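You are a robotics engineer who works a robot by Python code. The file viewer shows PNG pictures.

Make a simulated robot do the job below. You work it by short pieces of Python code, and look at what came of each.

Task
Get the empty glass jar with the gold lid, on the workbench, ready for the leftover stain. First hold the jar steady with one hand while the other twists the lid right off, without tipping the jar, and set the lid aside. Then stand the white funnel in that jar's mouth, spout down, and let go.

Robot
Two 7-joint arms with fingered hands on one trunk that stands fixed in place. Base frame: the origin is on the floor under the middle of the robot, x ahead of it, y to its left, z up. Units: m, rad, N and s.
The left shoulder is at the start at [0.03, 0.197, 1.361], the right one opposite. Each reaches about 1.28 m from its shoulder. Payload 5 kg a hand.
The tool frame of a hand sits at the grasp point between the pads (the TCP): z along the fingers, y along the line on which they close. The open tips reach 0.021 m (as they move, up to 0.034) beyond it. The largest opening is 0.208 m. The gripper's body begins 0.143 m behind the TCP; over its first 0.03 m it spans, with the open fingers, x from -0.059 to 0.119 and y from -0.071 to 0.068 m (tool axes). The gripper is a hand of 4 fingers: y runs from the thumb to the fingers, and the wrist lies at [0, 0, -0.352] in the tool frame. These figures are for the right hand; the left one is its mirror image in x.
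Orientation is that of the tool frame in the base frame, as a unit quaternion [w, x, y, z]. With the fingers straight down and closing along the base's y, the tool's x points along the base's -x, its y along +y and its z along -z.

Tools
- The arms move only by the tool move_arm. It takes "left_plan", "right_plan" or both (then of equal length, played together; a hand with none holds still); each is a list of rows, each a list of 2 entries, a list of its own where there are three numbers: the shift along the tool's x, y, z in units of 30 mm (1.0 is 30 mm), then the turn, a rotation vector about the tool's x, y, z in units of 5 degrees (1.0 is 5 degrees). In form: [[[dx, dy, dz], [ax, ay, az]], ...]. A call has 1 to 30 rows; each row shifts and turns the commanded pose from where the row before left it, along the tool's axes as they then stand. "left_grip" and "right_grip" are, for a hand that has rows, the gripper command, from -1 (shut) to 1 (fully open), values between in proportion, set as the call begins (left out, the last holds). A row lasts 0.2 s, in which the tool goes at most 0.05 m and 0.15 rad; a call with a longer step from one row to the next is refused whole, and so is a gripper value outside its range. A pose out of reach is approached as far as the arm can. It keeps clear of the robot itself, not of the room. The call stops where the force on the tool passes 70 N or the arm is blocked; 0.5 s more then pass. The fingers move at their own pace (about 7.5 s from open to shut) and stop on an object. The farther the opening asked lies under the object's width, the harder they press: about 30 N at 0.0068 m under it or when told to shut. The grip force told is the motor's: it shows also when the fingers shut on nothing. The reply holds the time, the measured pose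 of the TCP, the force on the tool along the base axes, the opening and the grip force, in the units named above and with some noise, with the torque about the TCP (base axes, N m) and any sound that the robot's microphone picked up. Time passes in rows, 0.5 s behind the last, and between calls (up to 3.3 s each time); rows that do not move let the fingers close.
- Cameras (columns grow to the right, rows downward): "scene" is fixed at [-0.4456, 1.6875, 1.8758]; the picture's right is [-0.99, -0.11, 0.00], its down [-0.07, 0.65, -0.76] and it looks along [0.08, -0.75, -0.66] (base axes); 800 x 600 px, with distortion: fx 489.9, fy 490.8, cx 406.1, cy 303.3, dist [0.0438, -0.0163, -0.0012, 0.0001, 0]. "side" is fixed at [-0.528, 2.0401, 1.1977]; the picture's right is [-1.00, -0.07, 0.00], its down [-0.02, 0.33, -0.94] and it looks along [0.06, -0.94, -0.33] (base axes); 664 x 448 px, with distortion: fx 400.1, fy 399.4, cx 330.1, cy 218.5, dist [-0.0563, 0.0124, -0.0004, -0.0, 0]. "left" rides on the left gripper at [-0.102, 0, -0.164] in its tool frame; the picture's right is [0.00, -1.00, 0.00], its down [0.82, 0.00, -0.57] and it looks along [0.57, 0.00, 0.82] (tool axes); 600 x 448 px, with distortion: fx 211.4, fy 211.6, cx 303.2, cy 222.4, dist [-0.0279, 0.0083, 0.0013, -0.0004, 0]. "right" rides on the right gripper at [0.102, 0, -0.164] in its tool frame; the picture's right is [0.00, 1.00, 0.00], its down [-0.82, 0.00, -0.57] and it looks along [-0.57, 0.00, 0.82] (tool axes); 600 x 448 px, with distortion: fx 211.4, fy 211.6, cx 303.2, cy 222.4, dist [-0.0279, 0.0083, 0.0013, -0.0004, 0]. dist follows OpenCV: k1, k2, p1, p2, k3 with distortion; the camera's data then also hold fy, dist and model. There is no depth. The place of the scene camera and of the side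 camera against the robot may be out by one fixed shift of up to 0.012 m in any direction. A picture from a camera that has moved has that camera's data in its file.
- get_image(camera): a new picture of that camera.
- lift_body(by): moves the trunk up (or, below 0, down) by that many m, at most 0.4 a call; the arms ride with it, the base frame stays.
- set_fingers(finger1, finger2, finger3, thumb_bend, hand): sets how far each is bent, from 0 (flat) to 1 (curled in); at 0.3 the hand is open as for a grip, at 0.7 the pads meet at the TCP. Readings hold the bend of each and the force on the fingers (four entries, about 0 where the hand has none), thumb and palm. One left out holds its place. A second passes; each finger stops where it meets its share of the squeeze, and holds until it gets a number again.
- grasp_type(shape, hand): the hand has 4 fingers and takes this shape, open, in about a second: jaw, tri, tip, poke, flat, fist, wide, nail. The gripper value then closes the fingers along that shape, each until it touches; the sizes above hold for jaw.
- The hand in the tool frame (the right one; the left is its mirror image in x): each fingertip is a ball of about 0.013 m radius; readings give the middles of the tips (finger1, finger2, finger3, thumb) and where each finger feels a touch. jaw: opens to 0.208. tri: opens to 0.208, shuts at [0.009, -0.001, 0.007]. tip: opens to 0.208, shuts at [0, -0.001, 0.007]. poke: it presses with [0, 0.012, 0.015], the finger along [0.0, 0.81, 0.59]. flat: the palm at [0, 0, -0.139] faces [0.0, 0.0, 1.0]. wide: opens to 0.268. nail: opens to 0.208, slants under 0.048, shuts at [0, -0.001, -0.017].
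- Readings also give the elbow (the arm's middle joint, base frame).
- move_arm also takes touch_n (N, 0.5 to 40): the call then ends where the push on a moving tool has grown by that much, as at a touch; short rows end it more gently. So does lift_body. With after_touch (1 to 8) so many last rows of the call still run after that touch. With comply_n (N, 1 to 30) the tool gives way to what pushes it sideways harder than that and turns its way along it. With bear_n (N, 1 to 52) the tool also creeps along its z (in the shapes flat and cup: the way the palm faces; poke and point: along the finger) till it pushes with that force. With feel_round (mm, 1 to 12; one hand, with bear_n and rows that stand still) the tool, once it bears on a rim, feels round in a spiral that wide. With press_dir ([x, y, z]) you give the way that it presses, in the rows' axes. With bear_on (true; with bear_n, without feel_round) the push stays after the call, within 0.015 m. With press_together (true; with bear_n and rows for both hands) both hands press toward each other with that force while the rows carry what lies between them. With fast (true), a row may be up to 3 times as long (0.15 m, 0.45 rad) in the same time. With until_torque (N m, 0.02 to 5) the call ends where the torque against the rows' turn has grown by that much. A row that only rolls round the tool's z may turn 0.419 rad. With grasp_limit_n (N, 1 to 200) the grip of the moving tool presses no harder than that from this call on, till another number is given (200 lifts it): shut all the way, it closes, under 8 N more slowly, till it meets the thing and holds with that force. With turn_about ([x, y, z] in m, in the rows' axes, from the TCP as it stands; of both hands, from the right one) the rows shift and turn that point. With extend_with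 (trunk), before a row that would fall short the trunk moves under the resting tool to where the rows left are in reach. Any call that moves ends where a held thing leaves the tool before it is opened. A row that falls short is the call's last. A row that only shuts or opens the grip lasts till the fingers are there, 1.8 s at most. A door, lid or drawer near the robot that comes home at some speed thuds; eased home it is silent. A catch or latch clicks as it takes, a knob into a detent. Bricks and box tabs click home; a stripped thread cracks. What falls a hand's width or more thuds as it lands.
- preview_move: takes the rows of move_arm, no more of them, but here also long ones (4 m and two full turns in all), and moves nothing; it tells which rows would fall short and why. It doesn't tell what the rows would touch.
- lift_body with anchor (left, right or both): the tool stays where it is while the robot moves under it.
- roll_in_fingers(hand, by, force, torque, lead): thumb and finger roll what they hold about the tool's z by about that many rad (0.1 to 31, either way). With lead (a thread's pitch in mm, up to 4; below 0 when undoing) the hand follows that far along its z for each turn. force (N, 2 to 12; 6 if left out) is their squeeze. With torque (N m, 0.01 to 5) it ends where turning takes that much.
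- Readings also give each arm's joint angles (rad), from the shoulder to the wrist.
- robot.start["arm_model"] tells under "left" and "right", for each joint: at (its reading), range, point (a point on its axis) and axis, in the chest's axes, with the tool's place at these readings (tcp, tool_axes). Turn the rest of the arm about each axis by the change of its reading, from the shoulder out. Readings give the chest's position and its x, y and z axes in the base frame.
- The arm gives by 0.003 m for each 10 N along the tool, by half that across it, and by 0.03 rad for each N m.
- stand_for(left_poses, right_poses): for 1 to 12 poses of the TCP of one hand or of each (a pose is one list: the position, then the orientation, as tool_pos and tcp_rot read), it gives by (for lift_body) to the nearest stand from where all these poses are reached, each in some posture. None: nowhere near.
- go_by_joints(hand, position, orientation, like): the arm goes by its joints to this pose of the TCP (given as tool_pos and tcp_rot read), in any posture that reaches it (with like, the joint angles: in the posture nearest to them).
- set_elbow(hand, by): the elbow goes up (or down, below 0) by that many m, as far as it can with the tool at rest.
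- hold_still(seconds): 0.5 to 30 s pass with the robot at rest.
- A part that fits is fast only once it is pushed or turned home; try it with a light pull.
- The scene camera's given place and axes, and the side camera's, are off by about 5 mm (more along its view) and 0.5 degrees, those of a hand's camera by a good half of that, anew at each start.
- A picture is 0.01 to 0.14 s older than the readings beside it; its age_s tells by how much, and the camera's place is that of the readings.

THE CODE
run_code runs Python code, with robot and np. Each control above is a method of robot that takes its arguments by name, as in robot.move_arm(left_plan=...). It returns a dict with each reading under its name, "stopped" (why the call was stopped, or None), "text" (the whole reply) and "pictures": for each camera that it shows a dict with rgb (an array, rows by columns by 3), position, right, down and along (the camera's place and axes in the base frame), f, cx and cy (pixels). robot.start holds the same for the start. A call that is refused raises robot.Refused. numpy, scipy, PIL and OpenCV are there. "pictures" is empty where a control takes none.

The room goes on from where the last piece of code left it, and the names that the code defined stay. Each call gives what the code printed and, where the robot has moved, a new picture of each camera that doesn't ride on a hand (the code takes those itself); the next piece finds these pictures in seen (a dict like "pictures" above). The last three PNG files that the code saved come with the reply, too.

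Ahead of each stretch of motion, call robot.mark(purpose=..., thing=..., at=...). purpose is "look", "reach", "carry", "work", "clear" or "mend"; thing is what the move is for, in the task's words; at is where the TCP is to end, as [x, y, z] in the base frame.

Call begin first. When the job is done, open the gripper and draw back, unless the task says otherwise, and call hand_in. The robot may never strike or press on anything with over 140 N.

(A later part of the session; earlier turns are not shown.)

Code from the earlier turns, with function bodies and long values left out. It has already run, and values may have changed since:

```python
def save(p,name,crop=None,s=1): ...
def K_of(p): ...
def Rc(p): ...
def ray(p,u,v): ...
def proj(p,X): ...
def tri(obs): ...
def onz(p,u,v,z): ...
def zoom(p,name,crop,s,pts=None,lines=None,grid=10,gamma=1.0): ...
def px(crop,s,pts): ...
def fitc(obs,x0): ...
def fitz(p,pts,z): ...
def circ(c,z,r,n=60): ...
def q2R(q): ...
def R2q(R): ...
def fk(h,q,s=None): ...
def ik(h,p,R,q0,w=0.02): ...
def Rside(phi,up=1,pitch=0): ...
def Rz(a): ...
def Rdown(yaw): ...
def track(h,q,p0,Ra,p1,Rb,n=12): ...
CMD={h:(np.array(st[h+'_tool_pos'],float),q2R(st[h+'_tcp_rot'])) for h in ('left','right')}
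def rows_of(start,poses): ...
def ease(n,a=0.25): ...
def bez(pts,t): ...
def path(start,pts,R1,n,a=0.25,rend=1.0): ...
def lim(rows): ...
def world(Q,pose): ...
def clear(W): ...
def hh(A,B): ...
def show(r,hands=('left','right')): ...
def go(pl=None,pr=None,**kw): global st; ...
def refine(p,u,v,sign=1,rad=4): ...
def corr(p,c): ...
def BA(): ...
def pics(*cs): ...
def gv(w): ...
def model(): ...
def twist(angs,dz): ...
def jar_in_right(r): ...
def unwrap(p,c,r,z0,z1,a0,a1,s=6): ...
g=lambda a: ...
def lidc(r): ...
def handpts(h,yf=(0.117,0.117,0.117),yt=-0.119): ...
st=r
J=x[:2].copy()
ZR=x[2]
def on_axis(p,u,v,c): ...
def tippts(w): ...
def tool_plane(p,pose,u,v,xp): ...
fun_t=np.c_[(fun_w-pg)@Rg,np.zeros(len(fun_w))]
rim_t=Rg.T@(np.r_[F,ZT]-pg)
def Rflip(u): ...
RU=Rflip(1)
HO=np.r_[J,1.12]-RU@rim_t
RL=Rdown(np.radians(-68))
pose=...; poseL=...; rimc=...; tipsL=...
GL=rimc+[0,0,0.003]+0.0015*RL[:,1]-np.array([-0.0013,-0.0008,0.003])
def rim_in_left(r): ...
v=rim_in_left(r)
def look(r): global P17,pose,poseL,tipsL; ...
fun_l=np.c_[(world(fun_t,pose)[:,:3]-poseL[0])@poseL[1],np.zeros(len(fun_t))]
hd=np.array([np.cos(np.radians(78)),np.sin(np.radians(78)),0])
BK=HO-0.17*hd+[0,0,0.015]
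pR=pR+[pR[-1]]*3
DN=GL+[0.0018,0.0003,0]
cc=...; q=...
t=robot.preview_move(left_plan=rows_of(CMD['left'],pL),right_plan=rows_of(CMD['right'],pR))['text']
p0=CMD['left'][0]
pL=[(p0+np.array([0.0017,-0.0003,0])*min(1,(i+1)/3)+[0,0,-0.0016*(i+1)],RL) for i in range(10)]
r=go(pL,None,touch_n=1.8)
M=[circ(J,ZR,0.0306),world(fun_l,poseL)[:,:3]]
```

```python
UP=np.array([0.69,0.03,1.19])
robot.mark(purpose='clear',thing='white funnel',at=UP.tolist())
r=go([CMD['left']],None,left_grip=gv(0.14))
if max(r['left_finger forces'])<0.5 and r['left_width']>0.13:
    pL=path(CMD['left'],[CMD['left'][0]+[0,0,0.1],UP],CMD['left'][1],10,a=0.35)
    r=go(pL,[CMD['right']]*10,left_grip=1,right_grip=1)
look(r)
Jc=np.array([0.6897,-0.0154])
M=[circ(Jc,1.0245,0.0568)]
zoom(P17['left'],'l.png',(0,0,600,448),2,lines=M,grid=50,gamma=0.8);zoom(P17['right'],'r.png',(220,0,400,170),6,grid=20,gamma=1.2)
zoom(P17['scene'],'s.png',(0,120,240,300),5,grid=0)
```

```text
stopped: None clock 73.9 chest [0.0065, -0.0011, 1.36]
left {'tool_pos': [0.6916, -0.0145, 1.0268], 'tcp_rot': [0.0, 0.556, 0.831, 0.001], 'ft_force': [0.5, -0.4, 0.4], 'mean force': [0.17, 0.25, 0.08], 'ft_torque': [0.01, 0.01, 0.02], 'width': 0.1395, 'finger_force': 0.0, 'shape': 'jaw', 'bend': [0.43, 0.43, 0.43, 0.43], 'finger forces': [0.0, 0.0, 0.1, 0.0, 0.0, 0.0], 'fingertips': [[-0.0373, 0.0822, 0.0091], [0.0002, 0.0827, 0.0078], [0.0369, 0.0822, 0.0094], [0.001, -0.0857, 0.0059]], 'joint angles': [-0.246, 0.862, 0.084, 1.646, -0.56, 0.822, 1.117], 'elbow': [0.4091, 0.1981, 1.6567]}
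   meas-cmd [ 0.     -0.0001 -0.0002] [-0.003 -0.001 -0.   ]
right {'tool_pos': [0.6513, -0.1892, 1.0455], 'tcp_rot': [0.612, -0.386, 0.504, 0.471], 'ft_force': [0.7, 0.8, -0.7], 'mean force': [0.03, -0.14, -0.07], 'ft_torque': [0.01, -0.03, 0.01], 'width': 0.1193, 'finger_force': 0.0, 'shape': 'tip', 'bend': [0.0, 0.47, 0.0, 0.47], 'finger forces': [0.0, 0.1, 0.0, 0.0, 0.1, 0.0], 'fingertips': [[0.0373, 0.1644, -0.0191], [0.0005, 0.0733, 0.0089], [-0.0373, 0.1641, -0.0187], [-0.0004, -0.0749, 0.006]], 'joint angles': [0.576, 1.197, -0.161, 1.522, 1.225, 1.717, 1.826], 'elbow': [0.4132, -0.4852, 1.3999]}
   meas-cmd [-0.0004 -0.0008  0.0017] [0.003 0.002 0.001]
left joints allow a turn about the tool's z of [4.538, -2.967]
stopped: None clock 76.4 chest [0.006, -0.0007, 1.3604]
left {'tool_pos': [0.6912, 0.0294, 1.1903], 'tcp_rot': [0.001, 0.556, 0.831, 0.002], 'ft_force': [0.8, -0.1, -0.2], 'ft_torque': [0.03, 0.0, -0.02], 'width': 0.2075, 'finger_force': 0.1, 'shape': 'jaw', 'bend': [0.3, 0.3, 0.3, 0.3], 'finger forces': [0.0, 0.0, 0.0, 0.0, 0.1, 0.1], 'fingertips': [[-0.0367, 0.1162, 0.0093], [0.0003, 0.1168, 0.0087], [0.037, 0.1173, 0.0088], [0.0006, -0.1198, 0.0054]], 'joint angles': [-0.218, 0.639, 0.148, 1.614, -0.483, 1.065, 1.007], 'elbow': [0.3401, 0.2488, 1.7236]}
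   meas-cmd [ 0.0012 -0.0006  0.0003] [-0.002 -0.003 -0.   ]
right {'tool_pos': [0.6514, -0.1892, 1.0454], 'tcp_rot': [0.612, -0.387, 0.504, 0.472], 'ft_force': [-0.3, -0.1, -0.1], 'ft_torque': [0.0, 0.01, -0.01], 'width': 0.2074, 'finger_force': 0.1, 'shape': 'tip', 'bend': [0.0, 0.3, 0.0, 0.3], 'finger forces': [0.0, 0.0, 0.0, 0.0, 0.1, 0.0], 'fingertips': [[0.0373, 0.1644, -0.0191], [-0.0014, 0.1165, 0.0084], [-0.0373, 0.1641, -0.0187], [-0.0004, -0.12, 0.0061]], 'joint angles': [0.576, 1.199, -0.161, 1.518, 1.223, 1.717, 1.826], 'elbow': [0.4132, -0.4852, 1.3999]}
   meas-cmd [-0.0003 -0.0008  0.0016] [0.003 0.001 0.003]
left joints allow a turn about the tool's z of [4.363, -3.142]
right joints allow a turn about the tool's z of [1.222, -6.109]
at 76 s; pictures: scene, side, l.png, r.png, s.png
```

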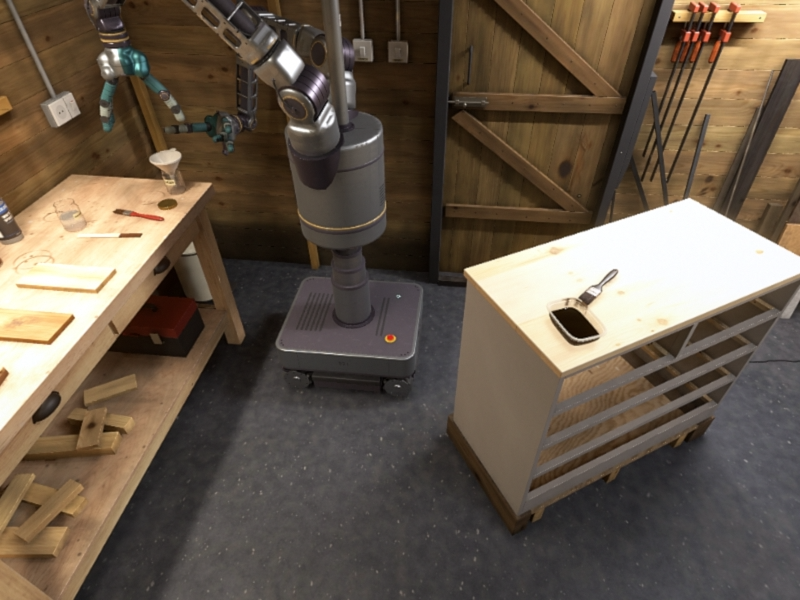

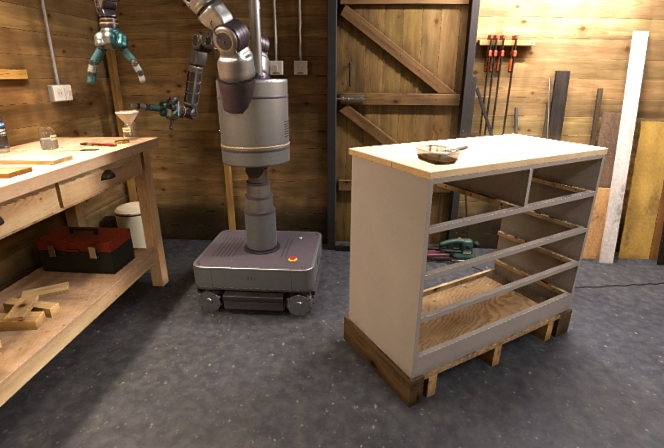

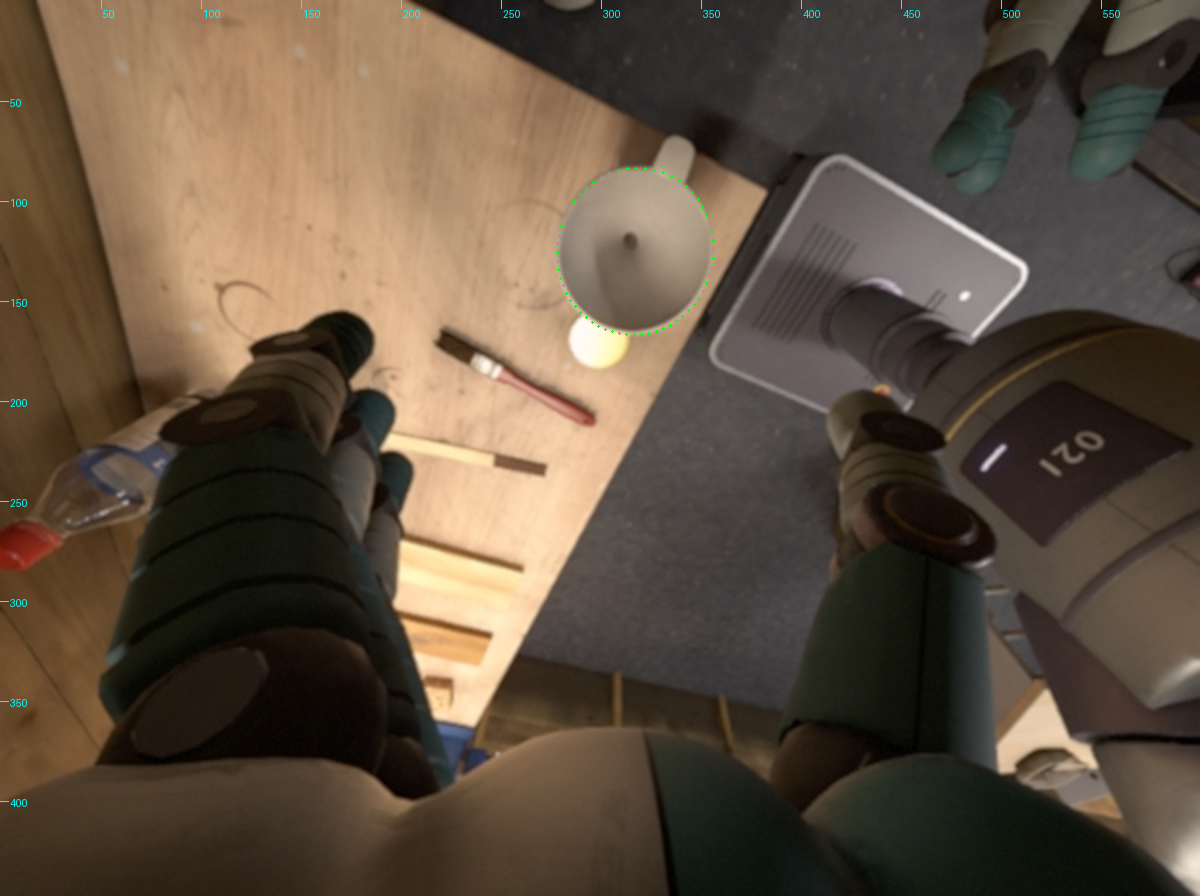

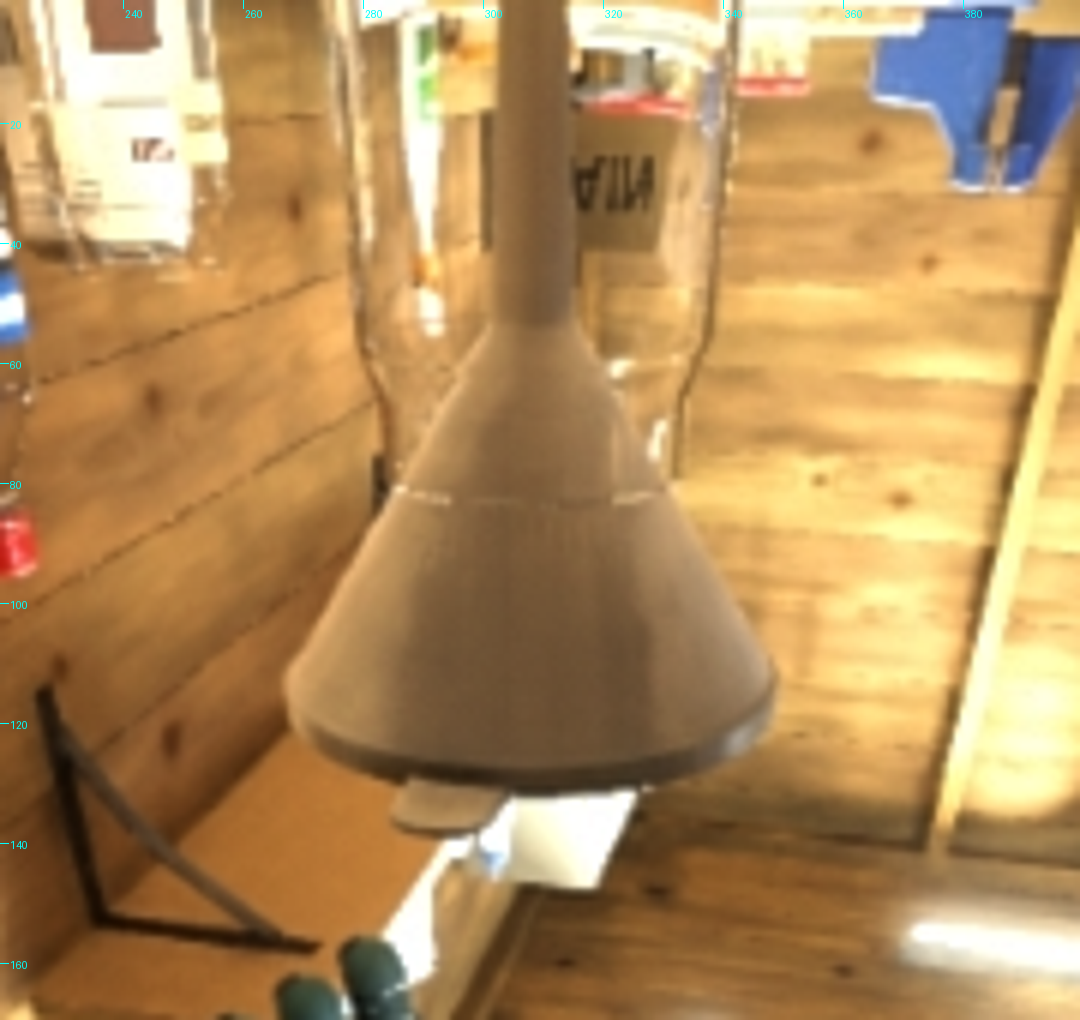

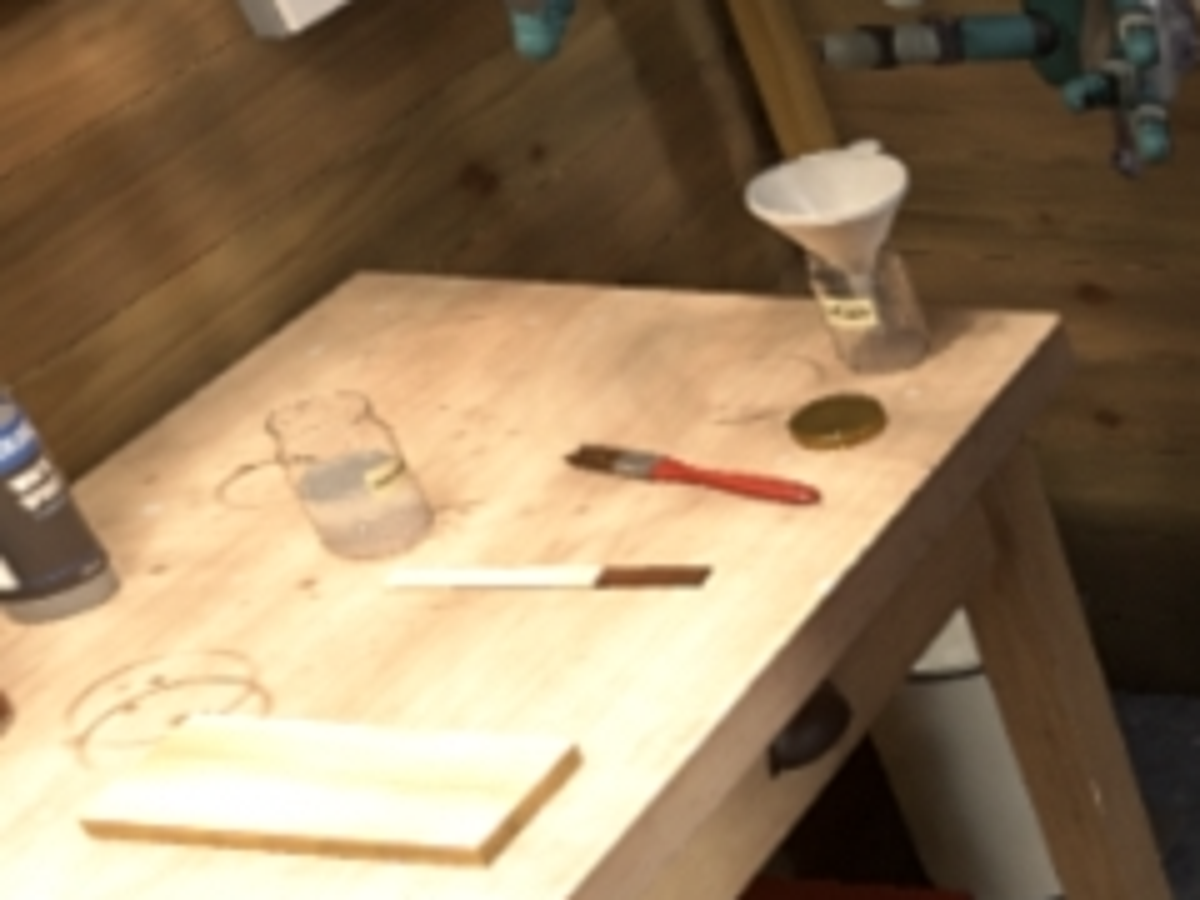

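Request:
hand_in()

```text
Handed in.
```

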